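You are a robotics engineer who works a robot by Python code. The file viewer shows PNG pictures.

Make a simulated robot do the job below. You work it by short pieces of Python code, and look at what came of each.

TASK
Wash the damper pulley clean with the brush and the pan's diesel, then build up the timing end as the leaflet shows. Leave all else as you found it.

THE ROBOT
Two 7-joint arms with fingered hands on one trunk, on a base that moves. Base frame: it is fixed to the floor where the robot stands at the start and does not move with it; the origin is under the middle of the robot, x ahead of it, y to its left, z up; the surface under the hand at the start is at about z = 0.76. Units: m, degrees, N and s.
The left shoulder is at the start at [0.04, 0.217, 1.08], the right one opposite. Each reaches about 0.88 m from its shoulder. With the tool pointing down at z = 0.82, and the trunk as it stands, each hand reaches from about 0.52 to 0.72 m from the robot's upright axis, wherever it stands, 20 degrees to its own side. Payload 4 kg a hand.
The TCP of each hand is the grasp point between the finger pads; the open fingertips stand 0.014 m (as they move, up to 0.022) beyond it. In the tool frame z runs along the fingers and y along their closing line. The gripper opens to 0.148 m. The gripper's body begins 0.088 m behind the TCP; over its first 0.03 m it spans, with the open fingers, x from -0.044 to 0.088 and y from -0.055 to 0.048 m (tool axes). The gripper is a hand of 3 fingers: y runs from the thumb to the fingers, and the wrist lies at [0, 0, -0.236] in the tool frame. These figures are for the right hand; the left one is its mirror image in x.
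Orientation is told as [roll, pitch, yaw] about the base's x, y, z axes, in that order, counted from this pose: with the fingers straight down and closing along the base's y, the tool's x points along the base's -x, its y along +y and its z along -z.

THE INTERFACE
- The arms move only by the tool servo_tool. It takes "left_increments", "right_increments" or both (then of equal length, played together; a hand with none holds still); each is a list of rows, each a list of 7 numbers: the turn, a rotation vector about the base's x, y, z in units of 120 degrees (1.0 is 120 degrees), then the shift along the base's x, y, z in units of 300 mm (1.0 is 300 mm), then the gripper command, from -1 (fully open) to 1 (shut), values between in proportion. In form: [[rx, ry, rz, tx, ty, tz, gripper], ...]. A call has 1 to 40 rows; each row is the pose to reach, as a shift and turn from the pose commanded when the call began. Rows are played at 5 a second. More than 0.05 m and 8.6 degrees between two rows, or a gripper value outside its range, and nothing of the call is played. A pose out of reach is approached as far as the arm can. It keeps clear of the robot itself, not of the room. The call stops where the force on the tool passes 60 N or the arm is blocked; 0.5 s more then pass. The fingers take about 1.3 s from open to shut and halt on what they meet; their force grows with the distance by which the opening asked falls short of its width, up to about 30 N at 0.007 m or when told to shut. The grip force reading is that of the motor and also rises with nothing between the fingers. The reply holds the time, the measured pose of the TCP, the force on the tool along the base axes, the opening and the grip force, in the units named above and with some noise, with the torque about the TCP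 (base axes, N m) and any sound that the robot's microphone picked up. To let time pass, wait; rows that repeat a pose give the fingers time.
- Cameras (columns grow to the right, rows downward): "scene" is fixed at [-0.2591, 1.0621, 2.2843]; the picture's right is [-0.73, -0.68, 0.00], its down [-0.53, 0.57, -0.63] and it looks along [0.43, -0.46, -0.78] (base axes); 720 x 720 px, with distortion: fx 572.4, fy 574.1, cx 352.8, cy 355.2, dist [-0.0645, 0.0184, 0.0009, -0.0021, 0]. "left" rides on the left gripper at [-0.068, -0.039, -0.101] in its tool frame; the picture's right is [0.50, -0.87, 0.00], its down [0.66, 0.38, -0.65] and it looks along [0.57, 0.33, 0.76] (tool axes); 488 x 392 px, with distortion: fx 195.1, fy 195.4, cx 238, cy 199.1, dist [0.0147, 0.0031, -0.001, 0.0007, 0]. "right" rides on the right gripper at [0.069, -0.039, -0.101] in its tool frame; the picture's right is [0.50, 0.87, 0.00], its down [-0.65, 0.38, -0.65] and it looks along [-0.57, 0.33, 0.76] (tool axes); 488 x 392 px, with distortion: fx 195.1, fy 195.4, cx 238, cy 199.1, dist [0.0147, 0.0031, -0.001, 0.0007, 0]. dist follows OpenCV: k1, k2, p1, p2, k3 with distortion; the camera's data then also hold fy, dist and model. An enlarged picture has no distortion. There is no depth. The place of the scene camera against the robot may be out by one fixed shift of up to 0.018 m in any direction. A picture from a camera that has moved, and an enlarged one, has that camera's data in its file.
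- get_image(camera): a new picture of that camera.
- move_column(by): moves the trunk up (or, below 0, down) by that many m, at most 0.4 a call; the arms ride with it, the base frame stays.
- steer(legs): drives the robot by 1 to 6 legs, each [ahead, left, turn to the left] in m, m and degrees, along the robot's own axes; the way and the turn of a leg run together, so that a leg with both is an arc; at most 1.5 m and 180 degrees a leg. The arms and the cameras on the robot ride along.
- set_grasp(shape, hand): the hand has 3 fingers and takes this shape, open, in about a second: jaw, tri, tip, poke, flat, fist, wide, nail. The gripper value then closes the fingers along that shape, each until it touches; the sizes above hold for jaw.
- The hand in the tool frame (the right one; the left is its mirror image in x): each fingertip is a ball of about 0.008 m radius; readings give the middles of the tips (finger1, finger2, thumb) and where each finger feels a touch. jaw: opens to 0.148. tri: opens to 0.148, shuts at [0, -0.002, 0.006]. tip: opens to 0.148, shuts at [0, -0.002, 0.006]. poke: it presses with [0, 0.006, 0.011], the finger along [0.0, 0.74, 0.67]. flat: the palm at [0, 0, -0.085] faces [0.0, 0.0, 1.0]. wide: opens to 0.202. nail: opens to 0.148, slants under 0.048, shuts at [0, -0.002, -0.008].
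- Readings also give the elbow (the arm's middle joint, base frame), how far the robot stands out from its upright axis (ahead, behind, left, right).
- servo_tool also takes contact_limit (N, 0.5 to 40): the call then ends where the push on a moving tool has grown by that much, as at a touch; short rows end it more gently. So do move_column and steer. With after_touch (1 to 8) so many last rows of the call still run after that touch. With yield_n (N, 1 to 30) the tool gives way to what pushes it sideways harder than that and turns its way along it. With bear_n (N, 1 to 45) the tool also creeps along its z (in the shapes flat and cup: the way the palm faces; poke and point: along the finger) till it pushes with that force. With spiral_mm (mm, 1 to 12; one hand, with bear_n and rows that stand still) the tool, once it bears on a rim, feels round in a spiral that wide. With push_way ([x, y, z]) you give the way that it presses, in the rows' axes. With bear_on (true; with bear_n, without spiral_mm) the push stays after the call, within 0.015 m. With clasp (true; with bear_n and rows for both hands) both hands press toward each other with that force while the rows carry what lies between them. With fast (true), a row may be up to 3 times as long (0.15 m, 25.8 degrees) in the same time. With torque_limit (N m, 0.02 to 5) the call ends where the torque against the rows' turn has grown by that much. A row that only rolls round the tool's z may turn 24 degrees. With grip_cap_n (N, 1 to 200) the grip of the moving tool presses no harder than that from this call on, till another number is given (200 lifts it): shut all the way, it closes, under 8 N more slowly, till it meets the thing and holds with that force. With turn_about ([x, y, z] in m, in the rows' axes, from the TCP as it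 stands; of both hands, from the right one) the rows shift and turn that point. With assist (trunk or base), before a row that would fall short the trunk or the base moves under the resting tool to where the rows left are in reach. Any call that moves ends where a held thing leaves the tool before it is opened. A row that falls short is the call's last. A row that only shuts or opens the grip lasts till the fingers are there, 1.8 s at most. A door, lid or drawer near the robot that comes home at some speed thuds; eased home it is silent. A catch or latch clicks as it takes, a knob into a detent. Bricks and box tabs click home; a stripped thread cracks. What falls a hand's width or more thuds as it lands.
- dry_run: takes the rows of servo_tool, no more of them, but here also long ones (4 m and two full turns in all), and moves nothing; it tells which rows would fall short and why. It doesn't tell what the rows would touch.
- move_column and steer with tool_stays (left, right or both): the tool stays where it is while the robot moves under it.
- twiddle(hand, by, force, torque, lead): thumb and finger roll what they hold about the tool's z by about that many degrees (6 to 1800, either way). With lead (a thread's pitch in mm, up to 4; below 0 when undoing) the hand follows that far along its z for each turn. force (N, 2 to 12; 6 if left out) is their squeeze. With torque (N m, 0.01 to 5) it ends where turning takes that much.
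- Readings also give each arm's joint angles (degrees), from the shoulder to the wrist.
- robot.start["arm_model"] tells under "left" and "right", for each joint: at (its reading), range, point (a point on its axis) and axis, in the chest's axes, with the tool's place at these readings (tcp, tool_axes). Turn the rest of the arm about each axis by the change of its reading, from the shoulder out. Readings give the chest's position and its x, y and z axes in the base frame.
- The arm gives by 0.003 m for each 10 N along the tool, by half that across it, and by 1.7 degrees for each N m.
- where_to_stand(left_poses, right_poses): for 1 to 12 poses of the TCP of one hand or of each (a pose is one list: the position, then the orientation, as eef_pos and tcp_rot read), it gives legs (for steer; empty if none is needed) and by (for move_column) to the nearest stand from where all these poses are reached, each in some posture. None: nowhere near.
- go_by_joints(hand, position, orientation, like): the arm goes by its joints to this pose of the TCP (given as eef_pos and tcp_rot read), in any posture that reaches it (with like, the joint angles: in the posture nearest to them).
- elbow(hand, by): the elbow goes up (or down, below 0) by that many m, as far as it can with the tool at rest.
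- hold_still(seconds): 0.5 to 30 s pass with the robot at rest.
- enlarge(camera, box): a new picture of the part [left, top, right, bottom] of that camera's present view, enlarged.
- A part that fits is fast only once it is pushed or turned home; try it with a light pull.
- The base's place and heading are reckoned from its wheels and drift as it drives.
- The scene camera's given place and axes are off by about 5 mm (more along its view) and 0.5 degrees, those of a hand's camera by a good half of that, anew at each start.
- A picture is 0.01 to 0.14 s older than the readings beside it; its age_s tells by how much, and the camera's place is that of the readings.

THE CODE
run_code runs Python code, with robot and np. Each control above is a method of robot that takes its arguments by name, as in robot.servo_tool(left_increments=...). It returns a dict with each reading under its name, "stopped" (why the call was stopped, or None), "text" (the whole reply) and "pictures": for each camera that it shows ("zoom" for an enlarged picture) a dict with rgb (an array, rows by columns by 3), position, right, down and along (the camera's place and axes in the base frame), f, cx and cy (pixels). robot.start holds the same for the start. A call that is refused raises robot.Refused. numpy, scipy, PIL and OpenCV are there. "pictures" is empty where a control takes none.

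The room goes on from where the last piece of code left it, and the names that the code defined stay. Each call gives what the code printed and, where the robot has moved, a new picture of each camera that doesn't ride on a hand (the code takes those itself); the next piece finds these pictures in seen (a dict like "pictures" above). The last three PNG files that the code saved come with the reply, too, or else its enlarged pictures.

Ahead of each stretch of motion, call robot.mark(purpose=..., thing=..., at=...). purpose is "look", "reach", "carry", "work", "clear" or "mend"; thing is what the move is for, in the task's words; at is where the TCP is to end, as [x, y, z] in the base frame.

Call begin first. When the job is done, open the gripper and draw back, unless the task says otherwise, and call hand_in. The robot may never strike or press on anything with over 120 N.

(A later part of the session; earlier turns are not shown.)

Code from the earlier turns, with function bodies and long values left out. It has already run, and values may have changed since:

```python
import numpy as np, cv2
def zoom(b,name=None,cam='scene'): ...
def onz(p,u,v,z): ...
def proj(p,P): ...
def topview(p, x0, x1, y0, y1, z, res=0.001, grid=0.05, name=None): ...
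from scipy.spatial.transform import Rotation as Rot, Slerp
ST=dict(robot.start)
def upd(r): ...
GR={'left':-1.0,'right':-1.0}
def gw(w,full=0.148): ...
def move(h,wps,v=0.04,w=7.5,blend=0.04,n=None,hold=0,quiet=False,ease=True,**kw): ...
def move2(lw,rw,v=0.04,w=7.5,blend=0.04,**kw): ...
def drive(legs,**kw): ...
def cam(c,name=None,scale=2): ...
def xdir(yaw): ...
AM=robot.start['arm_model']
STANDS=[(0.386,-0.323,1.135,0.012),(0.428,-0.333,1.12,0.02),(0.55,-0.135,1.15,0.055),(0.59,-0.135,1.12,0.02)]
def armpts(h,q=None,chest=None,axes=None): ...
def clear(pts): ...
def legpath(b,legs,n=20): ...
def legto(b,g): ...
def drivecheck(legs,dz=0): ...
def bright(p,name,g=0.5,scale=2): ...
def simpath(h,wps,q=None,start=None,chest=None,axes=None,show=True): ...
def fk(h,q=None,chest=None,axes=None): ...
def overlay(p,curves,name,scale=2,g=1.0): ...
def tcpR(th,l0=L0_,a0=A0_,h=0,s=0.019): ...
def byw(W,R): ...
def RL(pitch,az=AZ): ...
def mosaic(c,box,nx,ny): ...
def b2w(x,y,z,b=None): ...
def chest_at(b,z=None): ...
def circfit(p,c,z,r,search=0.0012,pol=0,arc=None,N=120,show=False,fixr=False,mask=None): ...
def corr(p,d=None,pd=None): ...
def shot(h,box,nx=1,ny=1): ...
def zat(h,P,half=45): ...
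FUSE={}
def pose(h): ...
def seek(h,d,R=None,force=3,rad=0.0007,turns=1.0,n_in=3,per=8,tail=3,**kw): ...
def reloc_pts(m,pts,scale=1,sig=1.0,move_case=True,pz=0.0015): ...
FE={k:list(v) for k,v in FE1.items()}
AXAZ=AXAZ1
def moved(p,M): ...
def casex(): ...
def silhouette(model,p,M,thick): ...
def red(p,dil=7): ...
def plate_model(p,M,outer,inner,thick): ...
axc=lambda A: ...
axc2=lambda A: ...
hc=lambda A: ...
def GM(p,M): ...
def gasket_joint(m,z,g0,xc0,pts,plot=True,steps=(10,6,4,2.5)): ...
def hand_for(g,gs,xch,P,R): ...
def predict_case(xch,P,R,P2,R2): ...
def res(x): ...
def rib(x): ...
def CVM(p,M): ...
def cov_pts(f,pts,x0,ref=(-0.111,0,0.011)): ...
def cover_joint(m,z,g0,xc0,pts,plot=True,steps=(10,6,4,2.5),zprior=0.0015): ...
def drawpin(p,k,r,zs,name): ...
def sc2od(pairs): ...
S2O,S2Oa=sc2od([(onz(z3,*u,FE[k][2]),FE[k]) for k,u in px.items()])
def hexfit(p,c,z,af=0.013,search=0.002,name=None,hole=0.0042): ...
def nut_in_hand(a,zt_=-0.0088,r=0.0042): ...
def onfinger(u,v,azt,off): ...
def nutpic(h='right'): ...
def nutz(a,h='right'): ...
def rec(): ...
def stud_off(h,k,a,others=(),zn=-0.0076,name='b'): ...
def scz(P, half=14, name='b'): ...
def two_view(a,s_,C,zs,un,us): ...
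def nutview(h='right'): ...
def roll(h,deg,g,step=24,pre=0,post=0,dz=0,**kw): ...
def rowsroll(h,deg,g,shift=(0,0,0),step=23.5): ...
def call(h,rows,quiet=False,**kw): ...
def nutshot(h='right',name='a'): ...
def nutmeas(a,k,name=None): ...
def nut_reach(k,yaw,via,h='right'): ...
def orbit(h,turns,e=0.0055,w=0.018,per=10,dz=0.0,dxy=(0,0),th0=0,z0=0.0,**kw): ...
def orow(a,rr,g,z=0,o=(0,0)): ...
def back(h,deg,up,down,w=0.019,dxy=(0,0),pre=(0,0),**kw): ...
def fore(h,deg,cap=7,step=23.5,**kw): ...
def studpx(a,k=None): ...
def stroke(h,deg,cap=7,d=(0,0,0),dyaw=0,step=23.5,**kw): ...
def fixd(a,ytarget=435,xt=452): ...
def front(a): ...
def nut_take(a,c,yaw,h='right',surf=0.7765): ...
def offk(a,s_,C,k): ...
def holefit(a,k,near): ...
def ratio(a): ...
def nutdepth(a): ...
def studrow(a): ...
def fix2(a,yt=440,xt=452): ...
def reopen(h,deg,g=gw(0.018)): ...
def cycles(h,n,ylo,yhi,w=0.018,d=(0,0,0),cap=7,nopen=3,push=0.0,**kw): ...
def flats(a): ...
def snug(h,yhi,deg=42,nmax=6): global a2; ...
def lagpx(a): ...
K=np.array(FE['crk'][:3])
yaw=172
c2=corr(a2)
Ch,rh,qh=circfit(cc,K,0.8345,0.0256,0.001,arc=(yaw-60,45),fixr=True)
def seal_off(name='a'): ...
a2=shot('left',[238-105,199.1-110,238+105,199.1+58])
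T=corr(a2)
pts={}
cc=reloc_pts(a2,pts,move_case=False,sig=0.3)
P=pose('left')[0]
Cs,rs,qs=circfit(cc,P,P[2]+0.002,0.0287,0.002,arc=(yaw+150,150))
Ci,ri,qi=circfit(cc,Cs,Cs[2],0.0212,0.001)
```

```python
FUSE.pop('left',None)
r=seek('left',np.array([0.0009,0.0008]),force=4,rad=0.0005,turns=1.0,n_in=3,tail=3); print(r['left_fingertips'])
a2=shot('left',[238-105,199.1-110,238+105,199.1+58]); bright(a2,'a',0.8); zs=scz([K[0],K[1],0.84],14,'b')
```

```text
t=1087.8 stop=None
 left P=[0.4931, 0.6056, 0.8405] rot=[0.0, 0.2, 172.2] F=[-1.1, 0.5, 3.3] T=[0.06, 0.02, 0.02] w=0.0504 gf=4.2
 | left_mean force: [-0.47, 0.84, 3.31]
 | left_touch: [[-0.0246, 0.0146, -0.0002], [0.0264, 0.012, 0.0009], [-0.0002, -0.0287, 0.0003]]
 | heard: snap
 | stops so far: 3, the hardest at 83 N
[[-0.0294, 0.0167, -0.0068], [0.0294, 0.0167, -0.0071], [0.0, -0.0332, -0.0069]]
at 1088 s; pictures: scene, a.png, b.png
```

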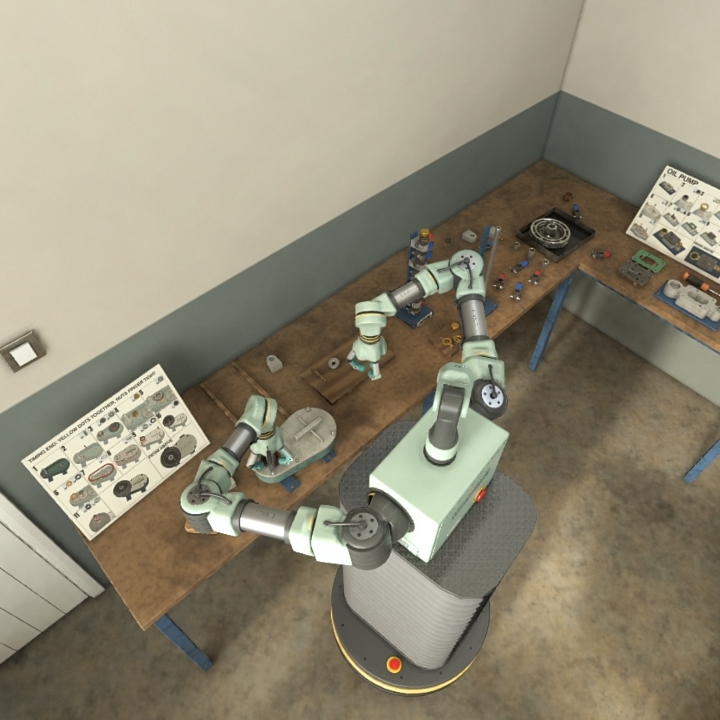

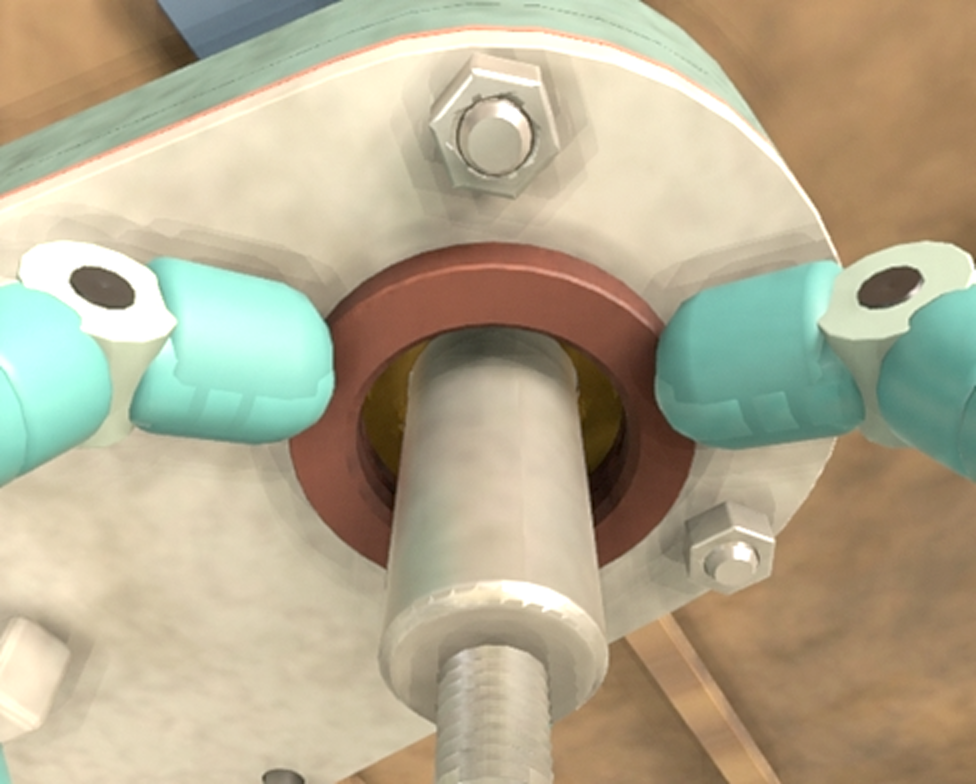

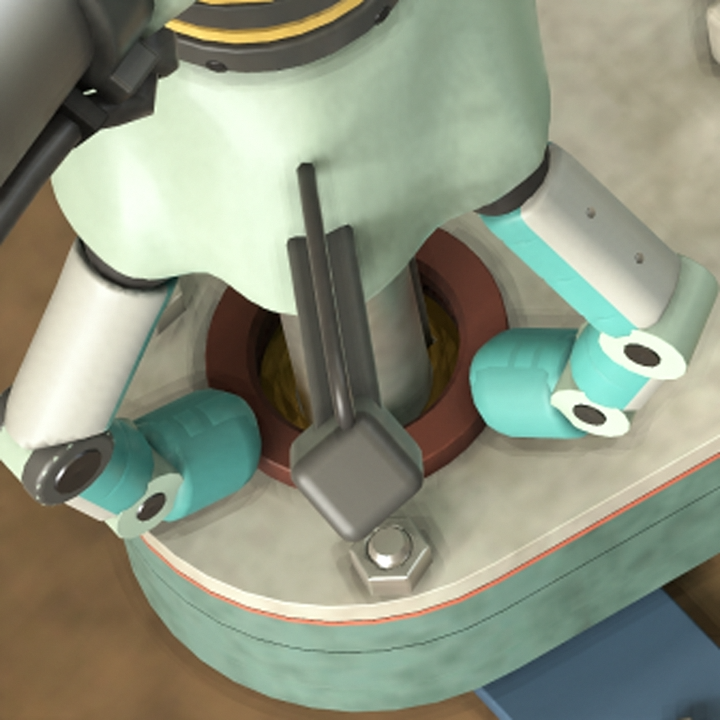

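```python
robot.mark(purpose='clear',thing='seal',at=[0.493,0.605,0.93])
P,R=pose('left'); g=gw(0.052)
r=move('left',[(P+[0,0,0.006],R,g),(P+[0,0,0.03],R,gw(0.056)),(P+[0,0,0.085],R,gw(0.07))],v=0.025)
a2,=[shot('left',[238-75,199.1-125,238+75,199.1-5])]; T=corr(a2); bright(a2,'a',0.8)
Ck,rk,qk=circfit(T,K,0.901,0.005,0.0015); print(Ck,rk,qk)
for z in (0.839,0.8405,0.842): print(circfit(T,K,z,0.0212,0.0015),circfit(T,K,z,0.0289,0.0012,arc=(yaw+150,120)))
for k in ('sNS','sFS'): print(k,circfit(T,FE[k][:3],0.8436,0.003,0.0012))
```

```text
t=1089.6 stop=None
 left P=[0.4914, 0.6049, 0.9248] rot=[0.0, 0.3, 172.2] F=[0.1, -0.3, 0.5] T=[0.01, 0.01, -0.01] w=0.0698 gf=0.0
 | stops so far: 3, the hardest at 83 N
[0.49315982 0.60460159 0.901     ] 0.005514725956003436 0.58
(array([0.49419965, 0.60374866, 0.839     ]), np.float64(0.021436819012891083), 0.75) (array([0.49406798, 0.60377758, 0.839     ]), np.float64(0.029428366820675993), 0.7)
(array([0.49371341, 0.60412423, 0.8405    ]), np.float64(0.021293842272853605), 0.76) (array([0.49355684, 0.60417342, 0.8405    ]), np.float64(0.029192210386453435), 0.69)
(array([0.49319776, 0.60451022, 0.842     ]), np.float64(0.02112064609139828), 0.72) (array([0.49307107, 0.60453449, 0.842     ]), np.float64(0.028953472654081654), 0.7)
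sNS (array([0.45811358, 0.63239837, 0.8436    ]), np.float64(0.0036515626864312297), 0.65)
sFS (array([0.53440254, 0.62139251, 0.8436    ]), np.float64(0.0033498701960913073), 0.57)
at 1090 s; pictures: scene, a.png
```

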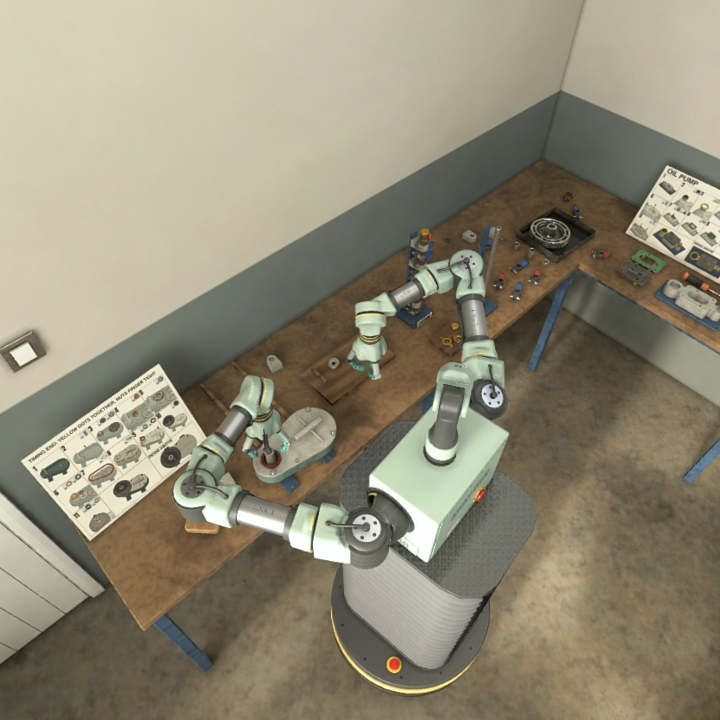

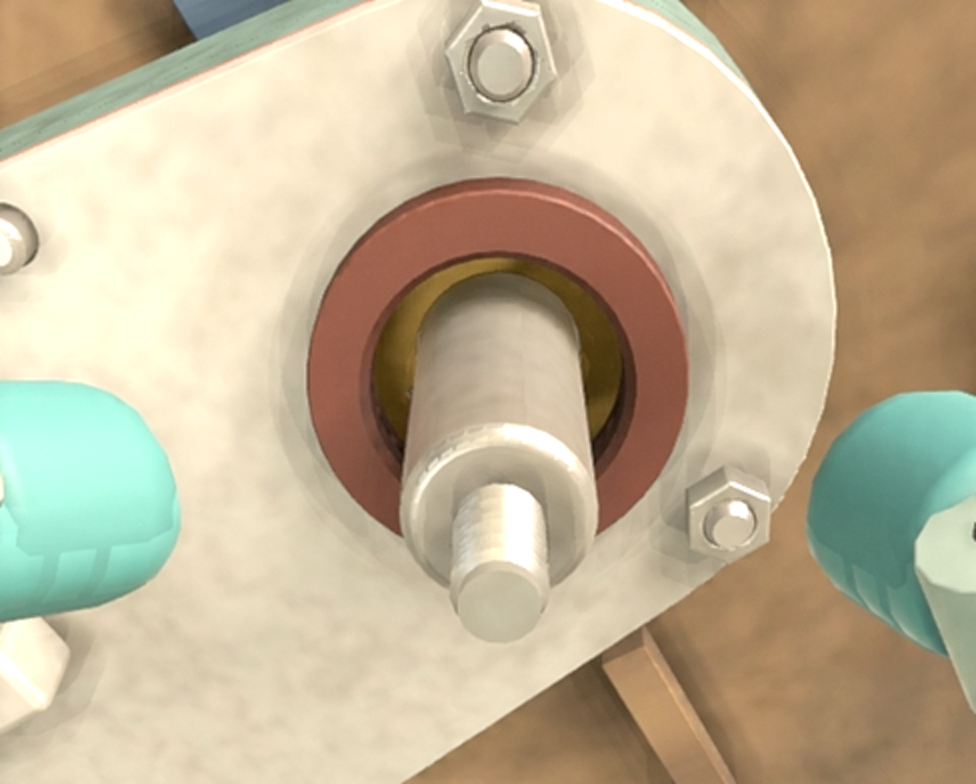

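```python
sc=cam('scene','a',2)
u=np.ravel(proj(sc,np.array([[0.39,-0.86,0.8]]))); print(u)
z1=zoom([u[0]-50,u[1]-50,u[0]+50,u[1]+50],'b')
u=np.ravel(proj(sc,np.array([[0.55,0.0,0.8]]))); print(u)
z2=zoom([u[0]-190,u[1]-190,u[0]+190,u[1]+190],'c')
```

```text
[554.45389844 232.74290411]
[389.32229133 327.67033761]
at 1090 s; pictures: a.png, b.png, c.png
```

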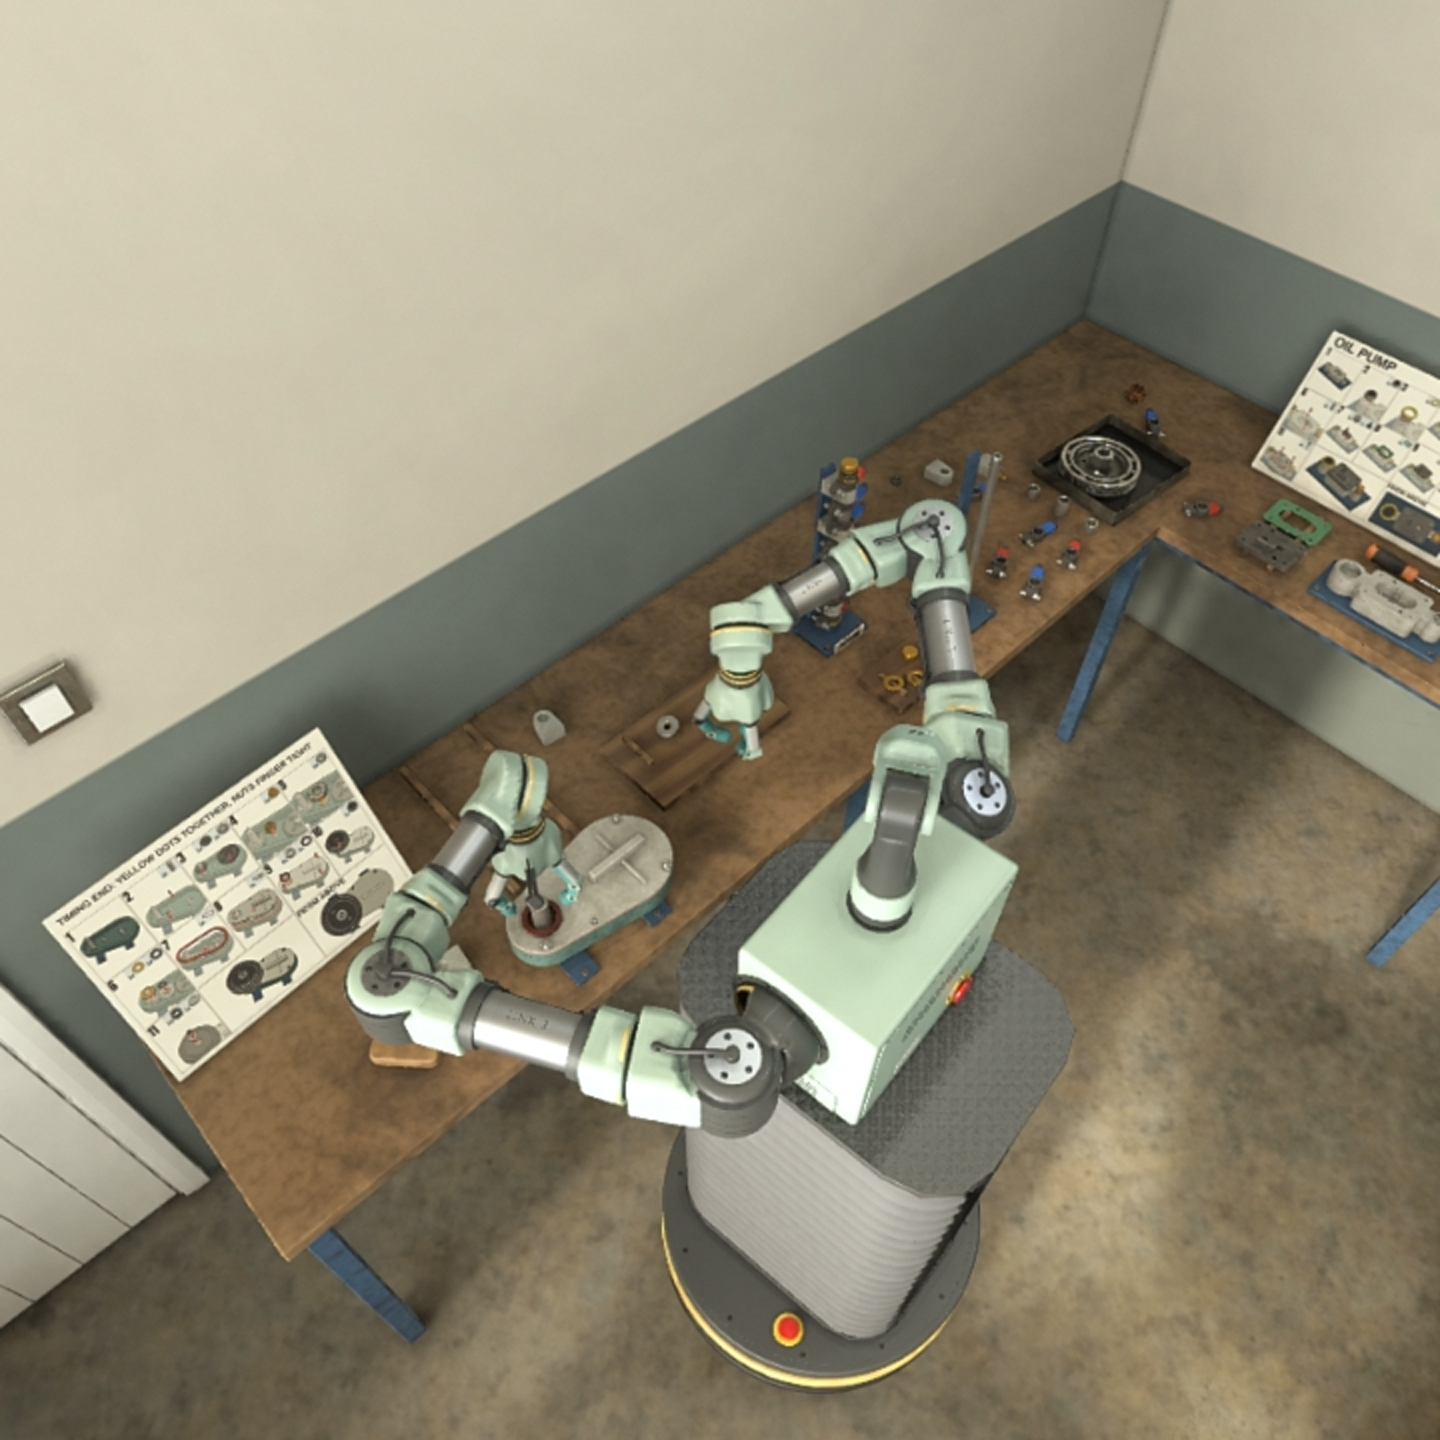

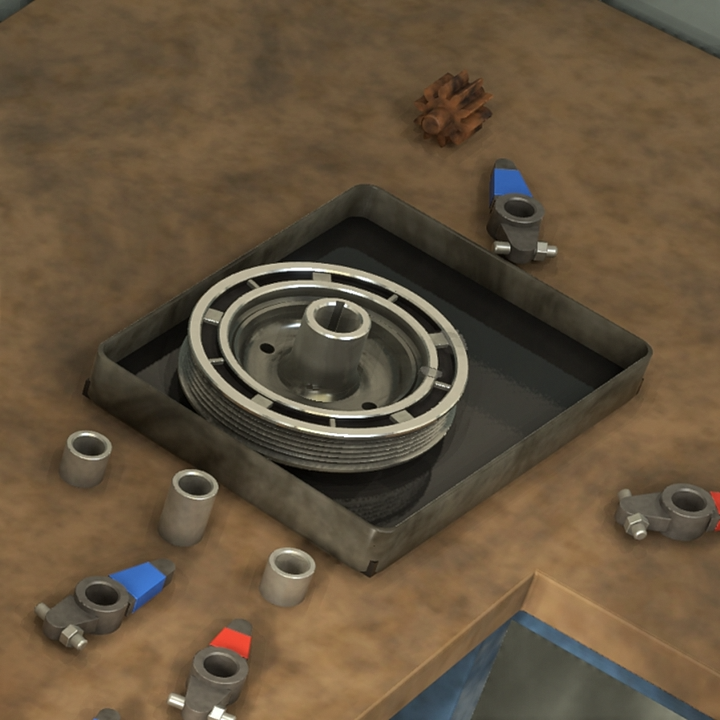

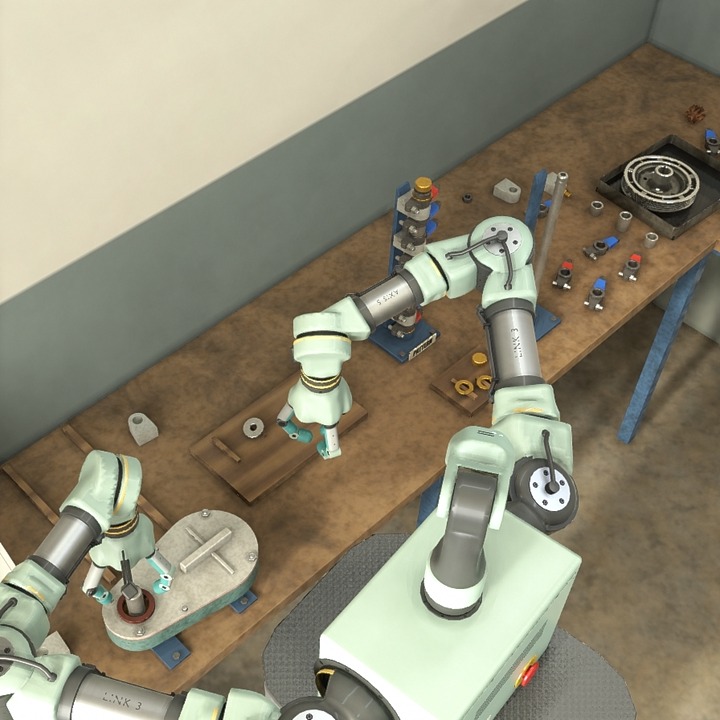

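```python
z1=zoom([65,455,185,545],'a')
z2=zoom([140,395,200,475],'b')
z3=zoom([70,495,125,540],'c')
```

```text
at 1090 s; pictures: a.png, b.png, c.png
```

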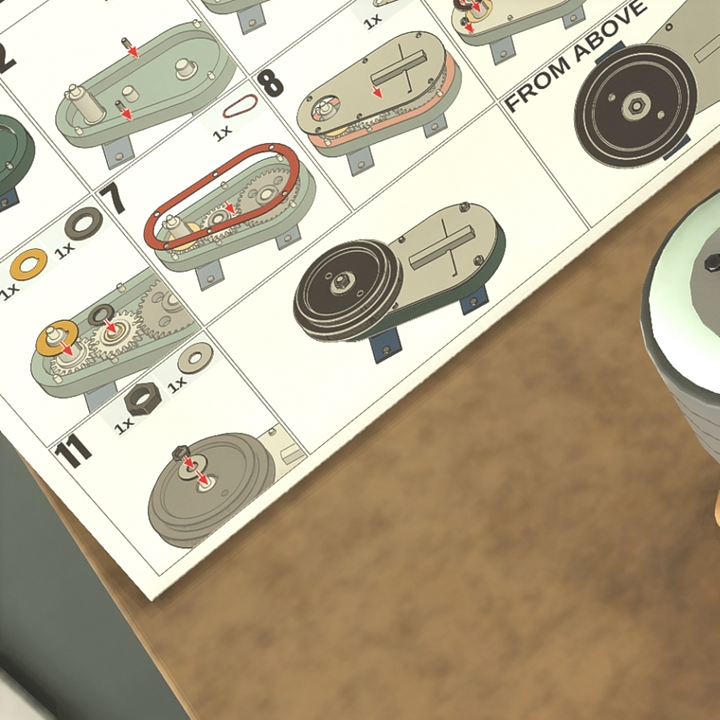

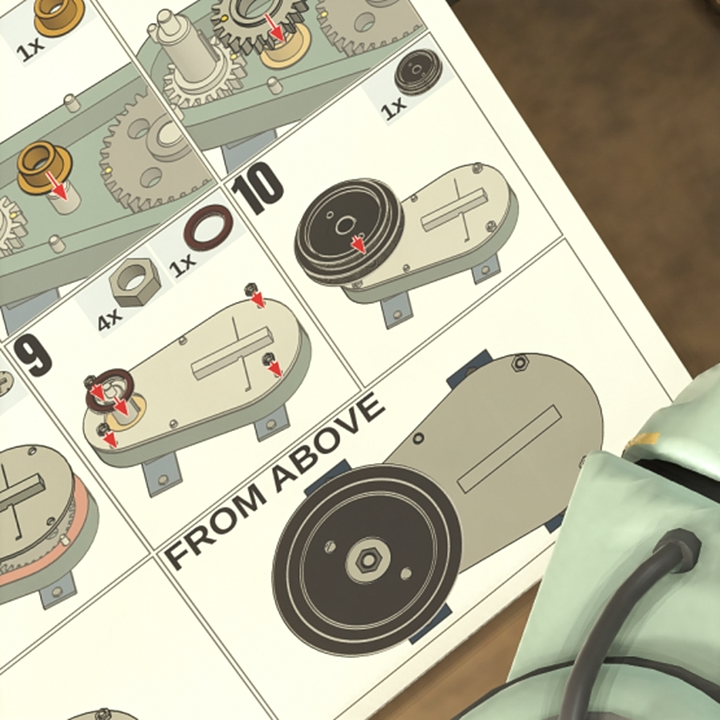

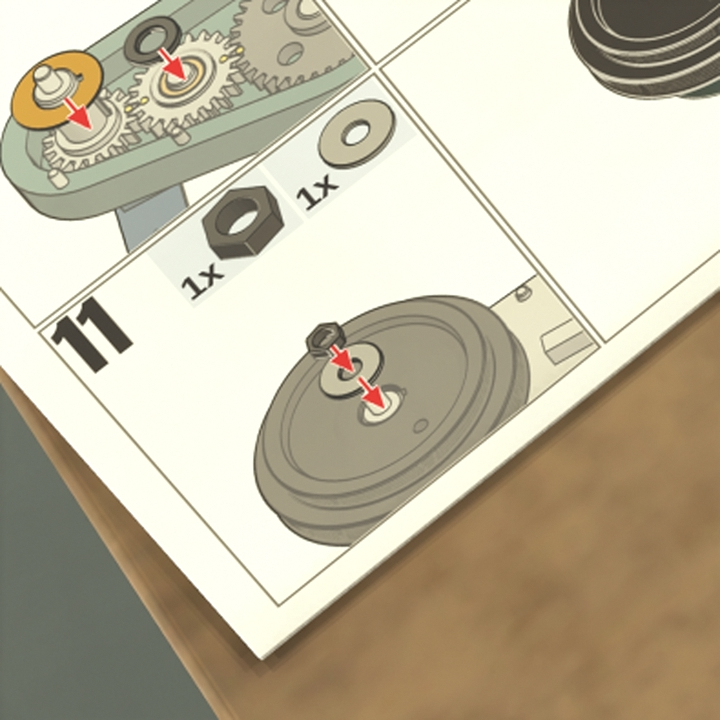

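```python
import linecache
fn=move.__code__.co_filename; print(fn, tcpR.__code__.co_filename, byw.__code__.co_filename, RL.__code__.co_filename)
keys=[k for k in linecache.cache if k.startswith(fn[:4])]
print(len(keys), keys[:3], keys[-3:])
hits=[k for k in keys if any(('tcpR(' in l or 'byw(' in l or 'RL(' in l) for l in linecache.cache[k][2])]
print(hits)
```

```text
code12 code58 code63 code64
399 ['code0', 'code1', 'code2'] ['code396', 'code397', 'code398']
['code55', 'code58', 'code60', 'code63', 'code64', 'code68', 'code69', 'code398']
at 1090 s; pictures: none, as the robot has not moved
```

```python
def mkT(a,t):
    Q=Rot.from_euler('z',a,degrees=True).as_matrix(); t=np.r_[t[0],t[1],0]
    return (lambda P:Q@np.array(P,float)+t),(lambda P:Q.T@(np.array(P,float)-t))
o=S2O(np.zeros(3)); S2O,O2S=mkT(S2Oa,o)
b=ST['robot x, y, heading']; print('base in scene',O2S([b[0],b[1],0]).round(3),b[2]-S2Oa)
sc=cam('scene'); u=np.ravel(proj(sc,np.array([[0.39,-0.87,0.8]])))
mp=mosaic('scene',[u[0]-45,u[1]-35,u[0]+48,u[1]+35],2,2); print(mp['rgb'].shape)
topview(mp,0.24,0.54,-1.04,-0.72,0.793,0.0004,0.02,'a')
topview(mp,0.30,0.50,-0.96,-0.76,0.809,0.00025,0.01,'b')
u=np.ravel(proj(sc,np.array([[0.698,-0.549,0.765]]))); zn=zoom([u[0]-35,u[1]-35,u[0]+35,u[1]+35]); topview(zn,0.56,0.82,-0.70,-0.44,0.765,0.0004,0.02,'c');
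```

```text
base in scene [-0.014  0.5    0.   ] 3.070053973132082
(1204, 1368, 3)
at 1090 s; pictures: a.png, b.png, c.png
```

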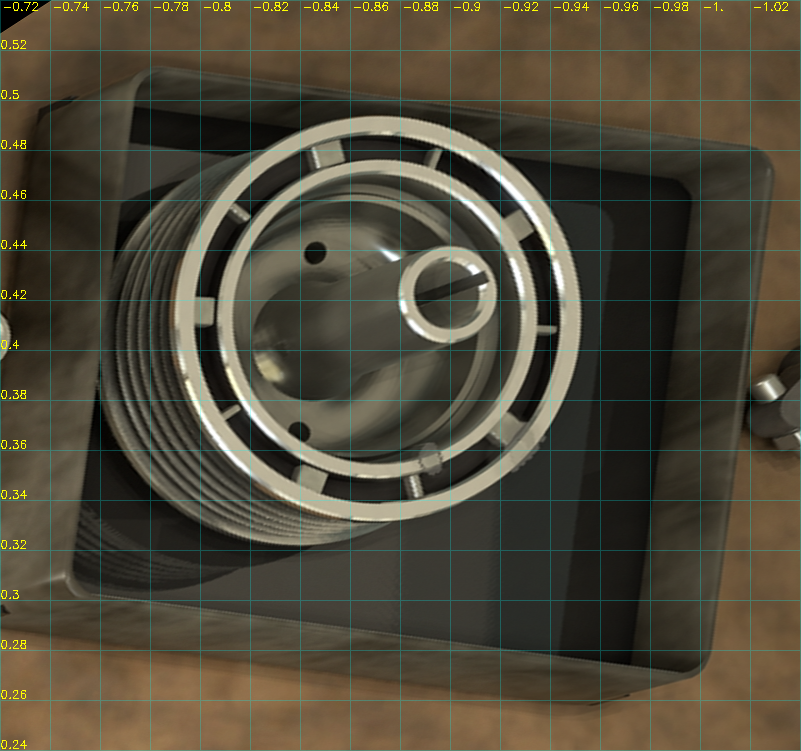

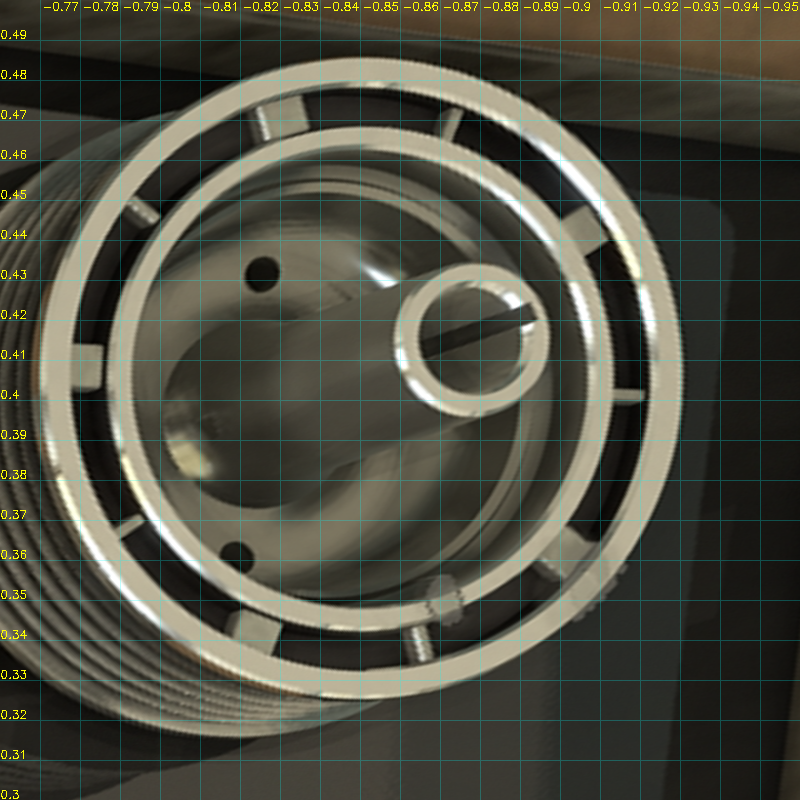

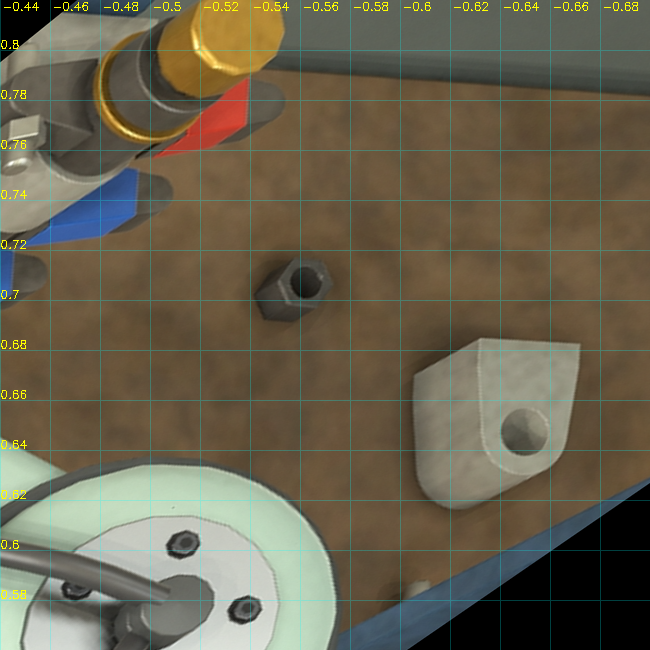

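```python
ST0=[(0.388,-0.325,1.135,0.012),(0.430,-0.335,1.12,0.016),(0.55,-0.135,1.15,0.055),(0.59,-0.135,1.12,0.02)]
def stands_now():
    global STANDS
    STANDS=[(*S2O([x,y,0])[:2].round(3),z,r_) for x,y,z,r_ in ST0]
def sb(x,y,h): return (*S2O([x,y,0])[:2],h+S2Oa)
stands_now(); print(STANDS)
H0=ST['robot x, y, heading'][2]
PL,_=pose('left'); PR,_=pose('right')
LW=[(PL+[0,0,0.04],[0,0,150],None),(b2w(0.44,0.15,1.0),[0,0,70],None),(b2w(0.42,0.19,1.0),[0,0,-4+H0],None)]
RW=[(b2w(0.43,-0.20,0.97),[0,0,60],None),(b2w(0.45,-0.10,0.97),[0,0,H0],None)]
qL=simpath('left',LW); qR=simpath('right',RW)
def drivecheck2(gs,qs,b0=None,extra=None):
    b0=np.array(ST['robot x, y, heading'] if b0 is None else b0); legs=[]; b=b0
    for g in gs: legs.append(legto(b,g)); b=g
    ch,ax=chest_at(b0)
    for h,q in qs.items():
        pts=armpts(h,q,ch,ax)
        if extra and h in extra: pts.append((fk(h,q,ch,ax)[0][7],extra[h]))
        best=(9,)
        for b in legpath(b0,legs):
            Rz=Rot.from_euler('z',b[2]-b0[2],degrees=True).as_matrix()
            c=clear([(Rz@(P-[b0[0],b0[1],0])+[b[0],b[1],0],r) for P,r in pts])
            if c[0]<best[0]: best=c+(np.round(b,2).tolist(),)
        print(h,best)
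    print(np.round(legs,3).tolist(),'min scene x',min(O2S([b[0],b[1],0])[0] for b in legpath(b0,legs)).round(3)); return legs
for gs in ([sb(-0.24,0.1,-20),sb(-0.24,-0.42,-45),sb(-0.037,-0.508,-45)],[sb(-0.26,0.05,-25),sb(-0.20,-0.42,-45),sb(-0.037,-0.508,-45)],[sb(-0.22,0.1,-45),sb(-0.17,-0.42,-55),sb(-0.037,-0.508,-45)]):
    drivecheck2(gs,{'left':qL,'right':qR})
print(AM['left']['range'],AM['right']['range'])
```

```text
[(np.float64(0.357), np.float64(-0.349), 1.135, 0.012), (np.float64(0.398), np.float64(-0.362), 1.12, 0.016), (np.float64(0.533), np.float64(-0.172), 1.15, 0.055), (np.float64(0.573), np.float64(-0.175), 1.12, 0.02)]
left q [ 114.   43. -106.  118. -105.  100.  -52.] elbow [0.337 0.941 1.263] err 0.0001 clear (0.666, [0.51, 0.56, 1.01], (np.float64(0.533), np.float64(-0.172)))
right q [ 104.   29. -100.  109. -110.  101.  137.] elbow [0.376 0.13  1.231] err 0.0000 clear (0.212, [0.31, 0.04, 1.25], (np.float64(0.533), np.float64(-0.172)))
left (0.05, [0.3, -0.42, 1.22], (np.float64(0.357), np.float64(-0.349)), [-0.08, -0.5, -49.37])
right (0.185, [0.11, -0.29, 1.12], (np.float64(0.357), np.float64(-0.349)), [-0.23, 0.02, -29.37])
[[-0.166, -0.431, -23.07], [0.282, -0.442, -25.0], [0.206, 0.081, 0.0]] min scene x -0.24
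left (0.05, [0.3, -0.42, 1.22], (np.float64(0.357), np.float64(-0.349)), [-0.08, -0.5, -49.37])
right (0.194, [0.29, 0.0, 1.23], (np.float64(0.533), np.float64(-0.172)), [-0.02, 0.41, -6.91])
[[-0.158, -0.493, -28.07], [0.32, -0.352, -20.0], [0.177, 0.053, 0.0]] min scene x -0.26
left (0.05, [0.3, -0.42, 1.22], (np.float64(0.357), np.float64(-0.349)), [-0.08, -0.5, -49.37])
right (0.182, [0.3, 0.01, 1.06], (np.float64(0.533), np.float64(-0.172)), [-0.06, 0.29, -25.34])
[[-0.051, -0.46, -48.07], [0.431, -0.296, -10.0], [0.153, 0.045, 10.0]] min scene x -0.22
[[-66.0, 170.0], [-23.0, 147.0], [-147.0, 147.0], [2.0, 144.0], [-164.0, 164.0], [-164.0, 164.0], [-172.0, 172.0]] [[-66.0, 170.0], [-23.0, 147.0], [-147.0, 147.0], [2.0, 144.0], [-164.0, 164.0], [-164.0, 164.0], [-172.0, 172.0]]
at 1090 s; pictures: none, as the robot has not moved
```

```python
FE2={k:list(v) for k,v in FE.items()}; AXAZ2=AXAZ; B2=list(ST['robot x, y, heading']); S2O2,O2S2,S2Oa2=S2O,O2S,S2Oa
gs=[sb(-0.22,0.12,-25),sb(-0.20,-0.33,-45),sb(-0.10,-0.445,-45)]
legs=drivecheck2(gs,{'left':qL,'right':qR})
robot.mark(purpose='reach',thing='damper pulley',at=[float(v) for v in S2O([0.4055,-0.85,0.807])])
FUSE.clear()
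r=move2(LW,RW,v=0.045,w=8.3,grip_cap_n=200)
print(r['left_joint angles'],r['right_joint angles'],r['left_elbow'],r['right_elbow'])
r=upd(robot.set_grasp(shape='wide',hand='left')); GR['left']=-1
r=upd(robot.set_grasp(shape='jaw',hand='right')); GR['right']=-1
print(r['left_fingertips'],r['right_fingertips'])
drivecheck(legs)
```

```text
left (0.049, [0.3, -0.36, 1.23], (np.float64(0.357), np.float64(-0.349)), [-0.14, -0.43, -49.37])
right (0.187, [0.11, -0.31, 1.06], (np.float64(0.357), np.float64(-0.349)), [-0.2, 0.03, -34.37])
[[-0.131, -0.416, -28.07], [0.276, -0.359, -20.0], [0.152, -0.011, 0.0]] min scene x -0.22
t=1095.9 stop=None
 left P=[0.4451, 0.6847, 0.9996] rot=[0.1, 0.2, -5.2] F=[-0.6, -0.8, 0.4] T=[-0.01, 0.01, 0.0] w=0.0699 gf=0.1
 right P=[0.4682, 0.3923, 0.9713] rot=[0.1, 0.1, -1.3] F=[0.1, 0.2, -0.2] T=[0.0, -0.02, 0.0] w=0.0176 gf=0.1
 | stops so far: 3, the hardest at 83 N
[113.4, 42.7, -104.9, 118.6, -105.4, 100.2, -52.1] [103.8, 29.5, -98.6, 109.7, -110.9, 101.6, 137.3] [0.3363, 0.9417, 1.264] [0.3746, 0.1262, 1.232]
[[-0.0923, 0.0537, -0.0095], [0.094, 0.0549, -0.0105], [-0.0003, -0.109, -0.0138]] [[0.0703, 0.0396, 0.0066], [-0.0695, 0.0397, 0.0071], [-0.0002, -0.0802, 0.0065]]
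left (-0.006, [0.34, -0.36, 1.04], (np.float64(0.357), np.float64(-0.349)), [-0.21, -0.18, -43.37])
right (0.138, [0.2, -0.31, 1.01], (np.float64(0.357), np.float64(-0.349)), [-0.2, 0.03, -34.37])
end [ -0.138  -0.432 -49.37 ]
at 1098 s; pictures: scene
```

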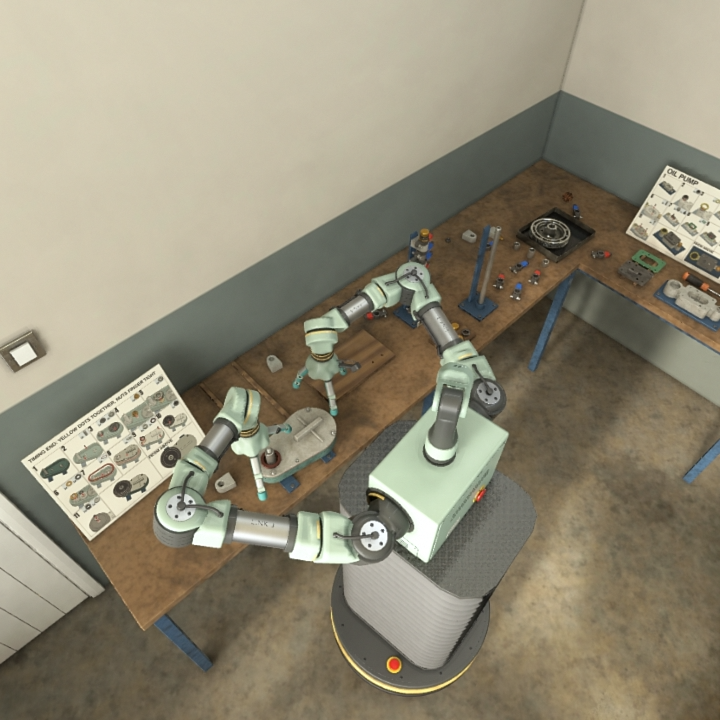

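```python
for gs in ([sb(-0.29,0.12,-25),sb(-0.27,-0.33,-45),sb(-0.11,-0.45,-45)],[sb(-0.30,0.05,-30),sb(-0.26,-0.36,-48),sb(-0.11,-0.45,-45)],[sb(-0.27,0.1,-45),sb(-0.25,-0.34,-55),sb(-0.11,-0.45,-45)]):
    legs=drivecheck2(gs,{'left':ST['left_joint angles'],'right':ST['right_joint angles']})
za=scz(pose('left')[0]+[0,0,0.04],40,'a'); zb=scz(pose('right')[0]+[0,0,0.04],36,'b')
pl=cam('left','c',2)
```

```text
left (0.054, [0.33, -0.36, 1.25], (np.float64(0.357), np.float64(-0.349)), [-0.16, -0.43, -49.37])
right (0.206, [0.29, 0.01, 1.23], (np.float64(0.533), np.float64(-0.172)), [-0.03, 0.42, -6.91])
[[-0.201, -0.429, -28.07], [0.276, -0.359, -20.0], [0.198, 0.028, 0.0]] min scene x -0.29
left (0.054, [0.33, -0.36, 1.25], (np.float64(0.357), np.float64(-0.349)), [-0.16, -0.43, -49.52])
right (0.193, [0.32, -0.02, 1.02], (np.float64(0.533), np.float64(-0.172)), [-0.14, 0.22, -21.14])
[[-0.176, -0.511, -33.07], [0.29, -0.295, -18.0], [0.169, 0.047, 3.0]] min scene x -0.3
left (0.054, [0.33, -0.37, 1.25], (np.float64(0.357), np.float64(-0.349)), [-0.16, -0.43, -49.87])
right (0.175, [0.33, -0.03, 1.02], (np.float64(0.533), np.float64(-0.172)), [-0.1, 0.26, -27.74])
[[-0.099, -0.479, -48.07], [0.35, -0.268, -10.0], [0.174, 0.037, 10.0]] min scene x -0.27
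at 1098 s; pictures: a.png, b.png, c.png
```

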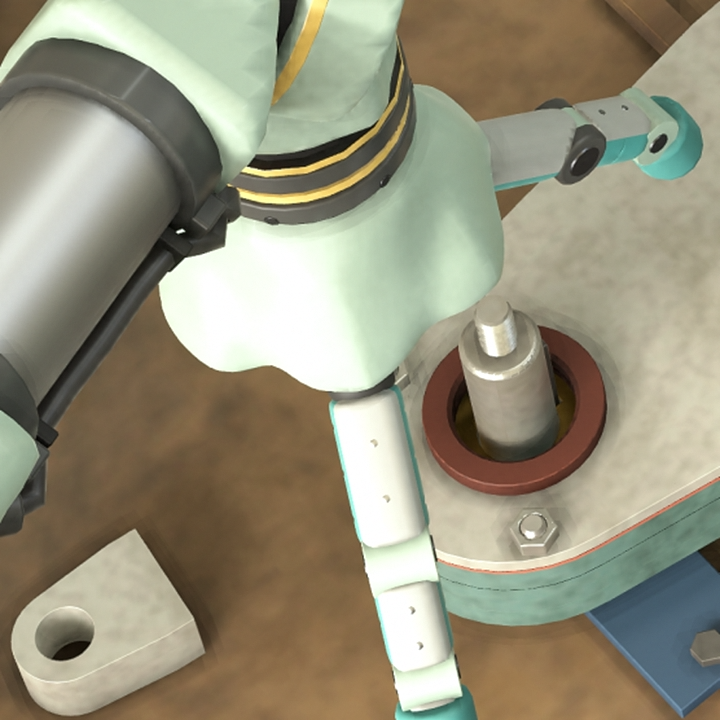

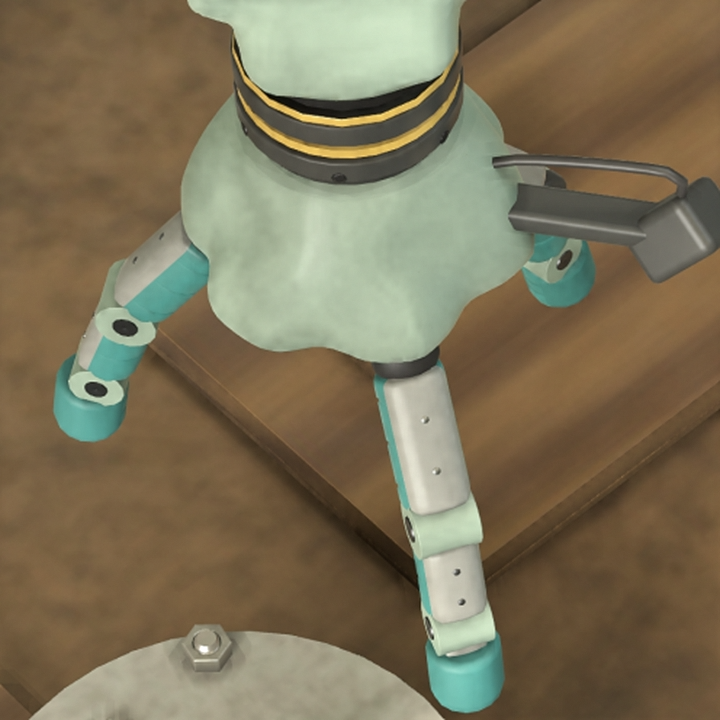

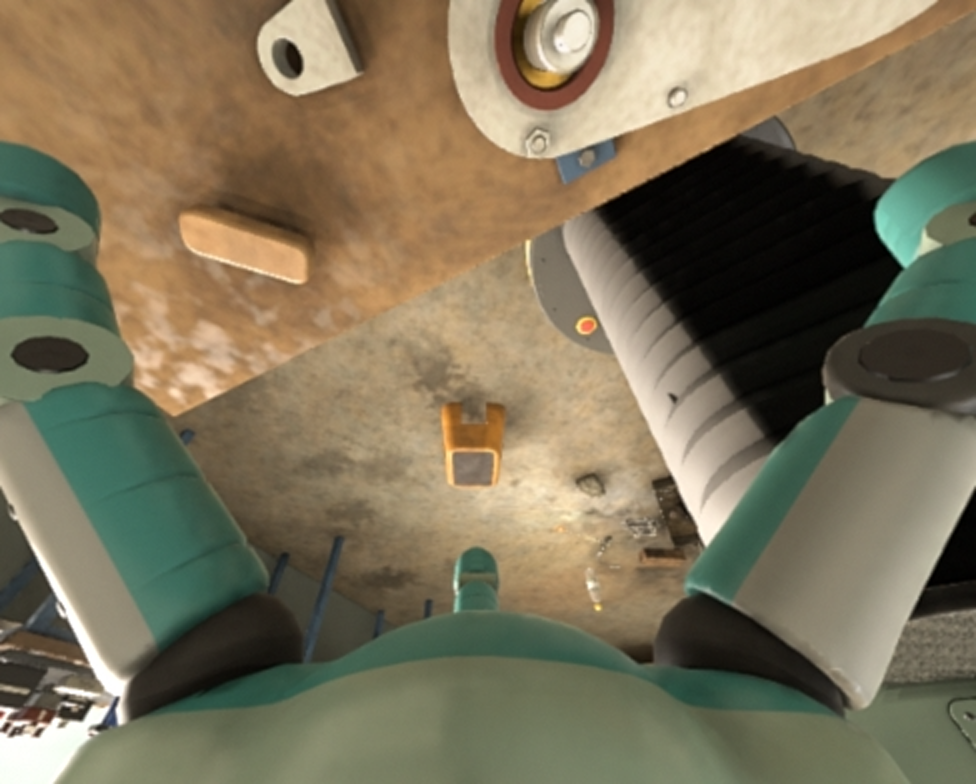

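```python
for u,v in [(590,485),(640,525),(660,555),(595,585),(670,490),(690,530),(472,410),(605,545)]:
    print((u,v),O2S(onz(pl,u/2,v/2,0.0)).round(2))
sc=seen['scene']
topview(sc,-1.0,0.6,-1.2,1.2,0.0,0.0025,0.2,'a');
pr=cam('right','b',2)
```

```text
(590, 485) [-1.09  0.99  0.  ]
(640, 525) [-1.55  0.88  0.  ]
(660, 555) [-1.92  0.87  0.  ]
(595, 585) [-2.1   1.33  0.  ]
(670, 490) [-1.31  0.68  0.  ]
(690, 530) [-1.72  0.67  0.  ]
(472, 410) [-0.4   1.21  0.  ]
(605, 545) [-1.65  1.11  0.  ]
at 1098 s; pictures: a.png, b.png
```

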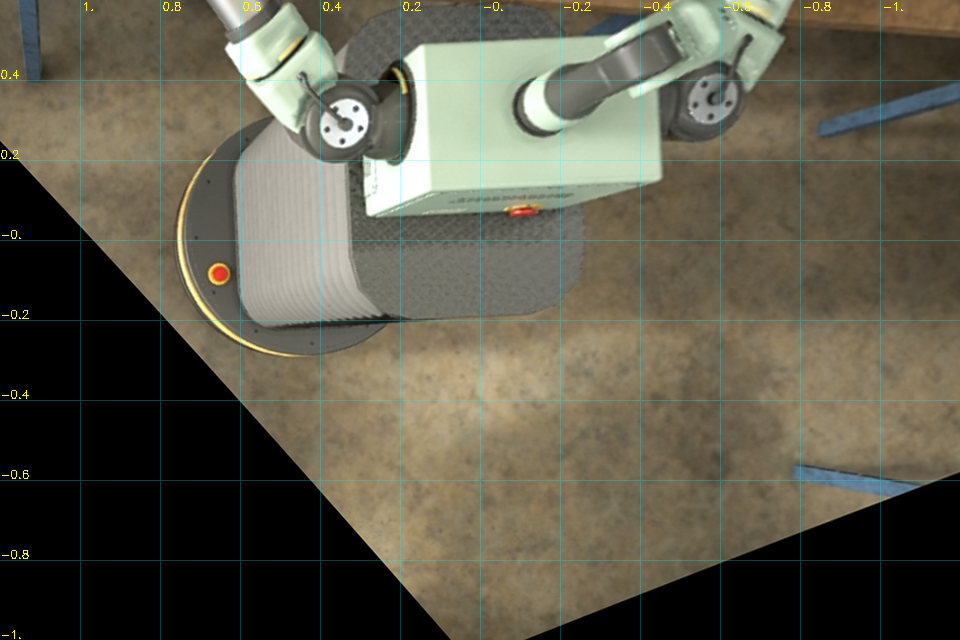

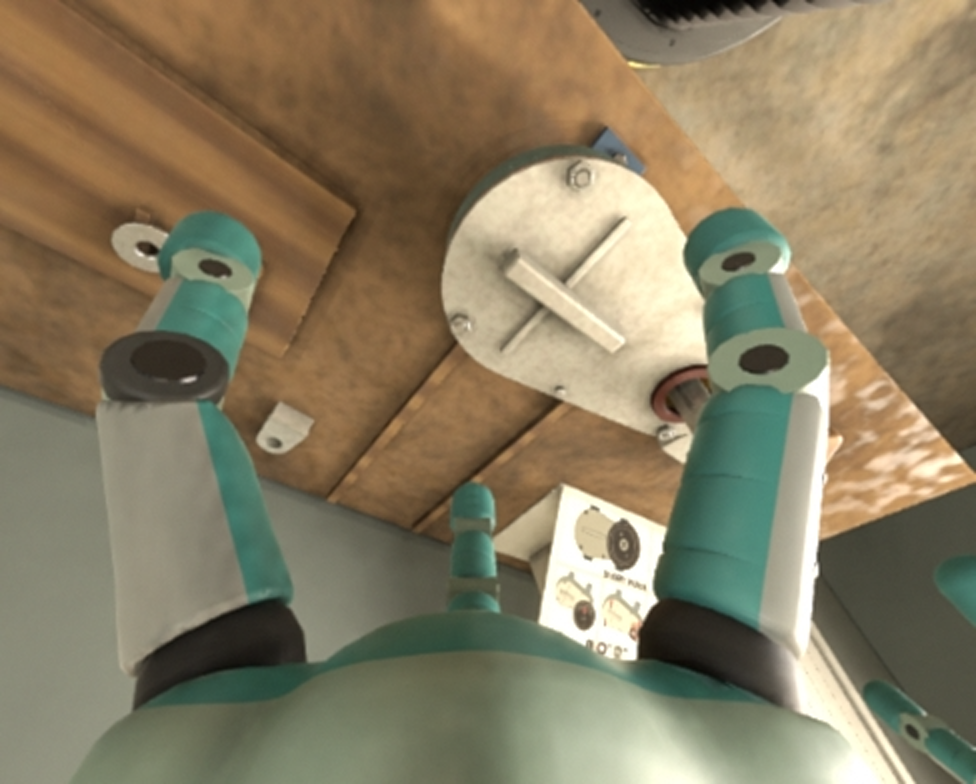

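```python
gs=[sb(-0.30,0.10,-27),sb(-0.28,-0.34,-45),sb(-0.115,-0.445,-45)]
legs=drivecheck2(gs,{'left':ST['left_joint angles'],'right':ST['right_joint angles']})
r=drive(legs)
pr=cam('right','a',2); pl=cam('left','b',2)
```

```text
left (0.054, [0.33, -0.36, 1.25], (np.float64(0.357), np.float64(-0.349)), [-0.15, -0.43, -49.37])
right (0.205, [0.31, 0.03, 1.23], (np.float64(0.533), np.float64(-0.172)), [-0.01, 0.44, -5.81])
[[-0.199, -0.455, -30.07], [0.276, -0.346, -18.0], [0.191, 0.042, 0.0]] min scene x -0.3
t=1105.3 stop=None
 left P=[0.2746, -0.5999, 0.9993] rot=[0.0, -0.1, -52.6] F=[0.9, 0.2, 0.1] T=[0.02, 0.0, -0.03] w=0.1999 gf=0.0
 right P=[0.0754, -0.8141, 0.9735] rot=[0.2, -0.2, -48.6] F=[-0.4, 0.0, 0.0] T=[-0.01, 0.0, -0.02] w=0.1477 gf=0.1
 | stops so far: 3, the hardest at 83 N
 base [-0.1443, -0.4095, -48.7] chest [-0.1424, -0.4111, 1.1557] out [0.534, 0.276, 0.515, 0.434]
at 1105 s; pictures: scene, a.png, b.png
```

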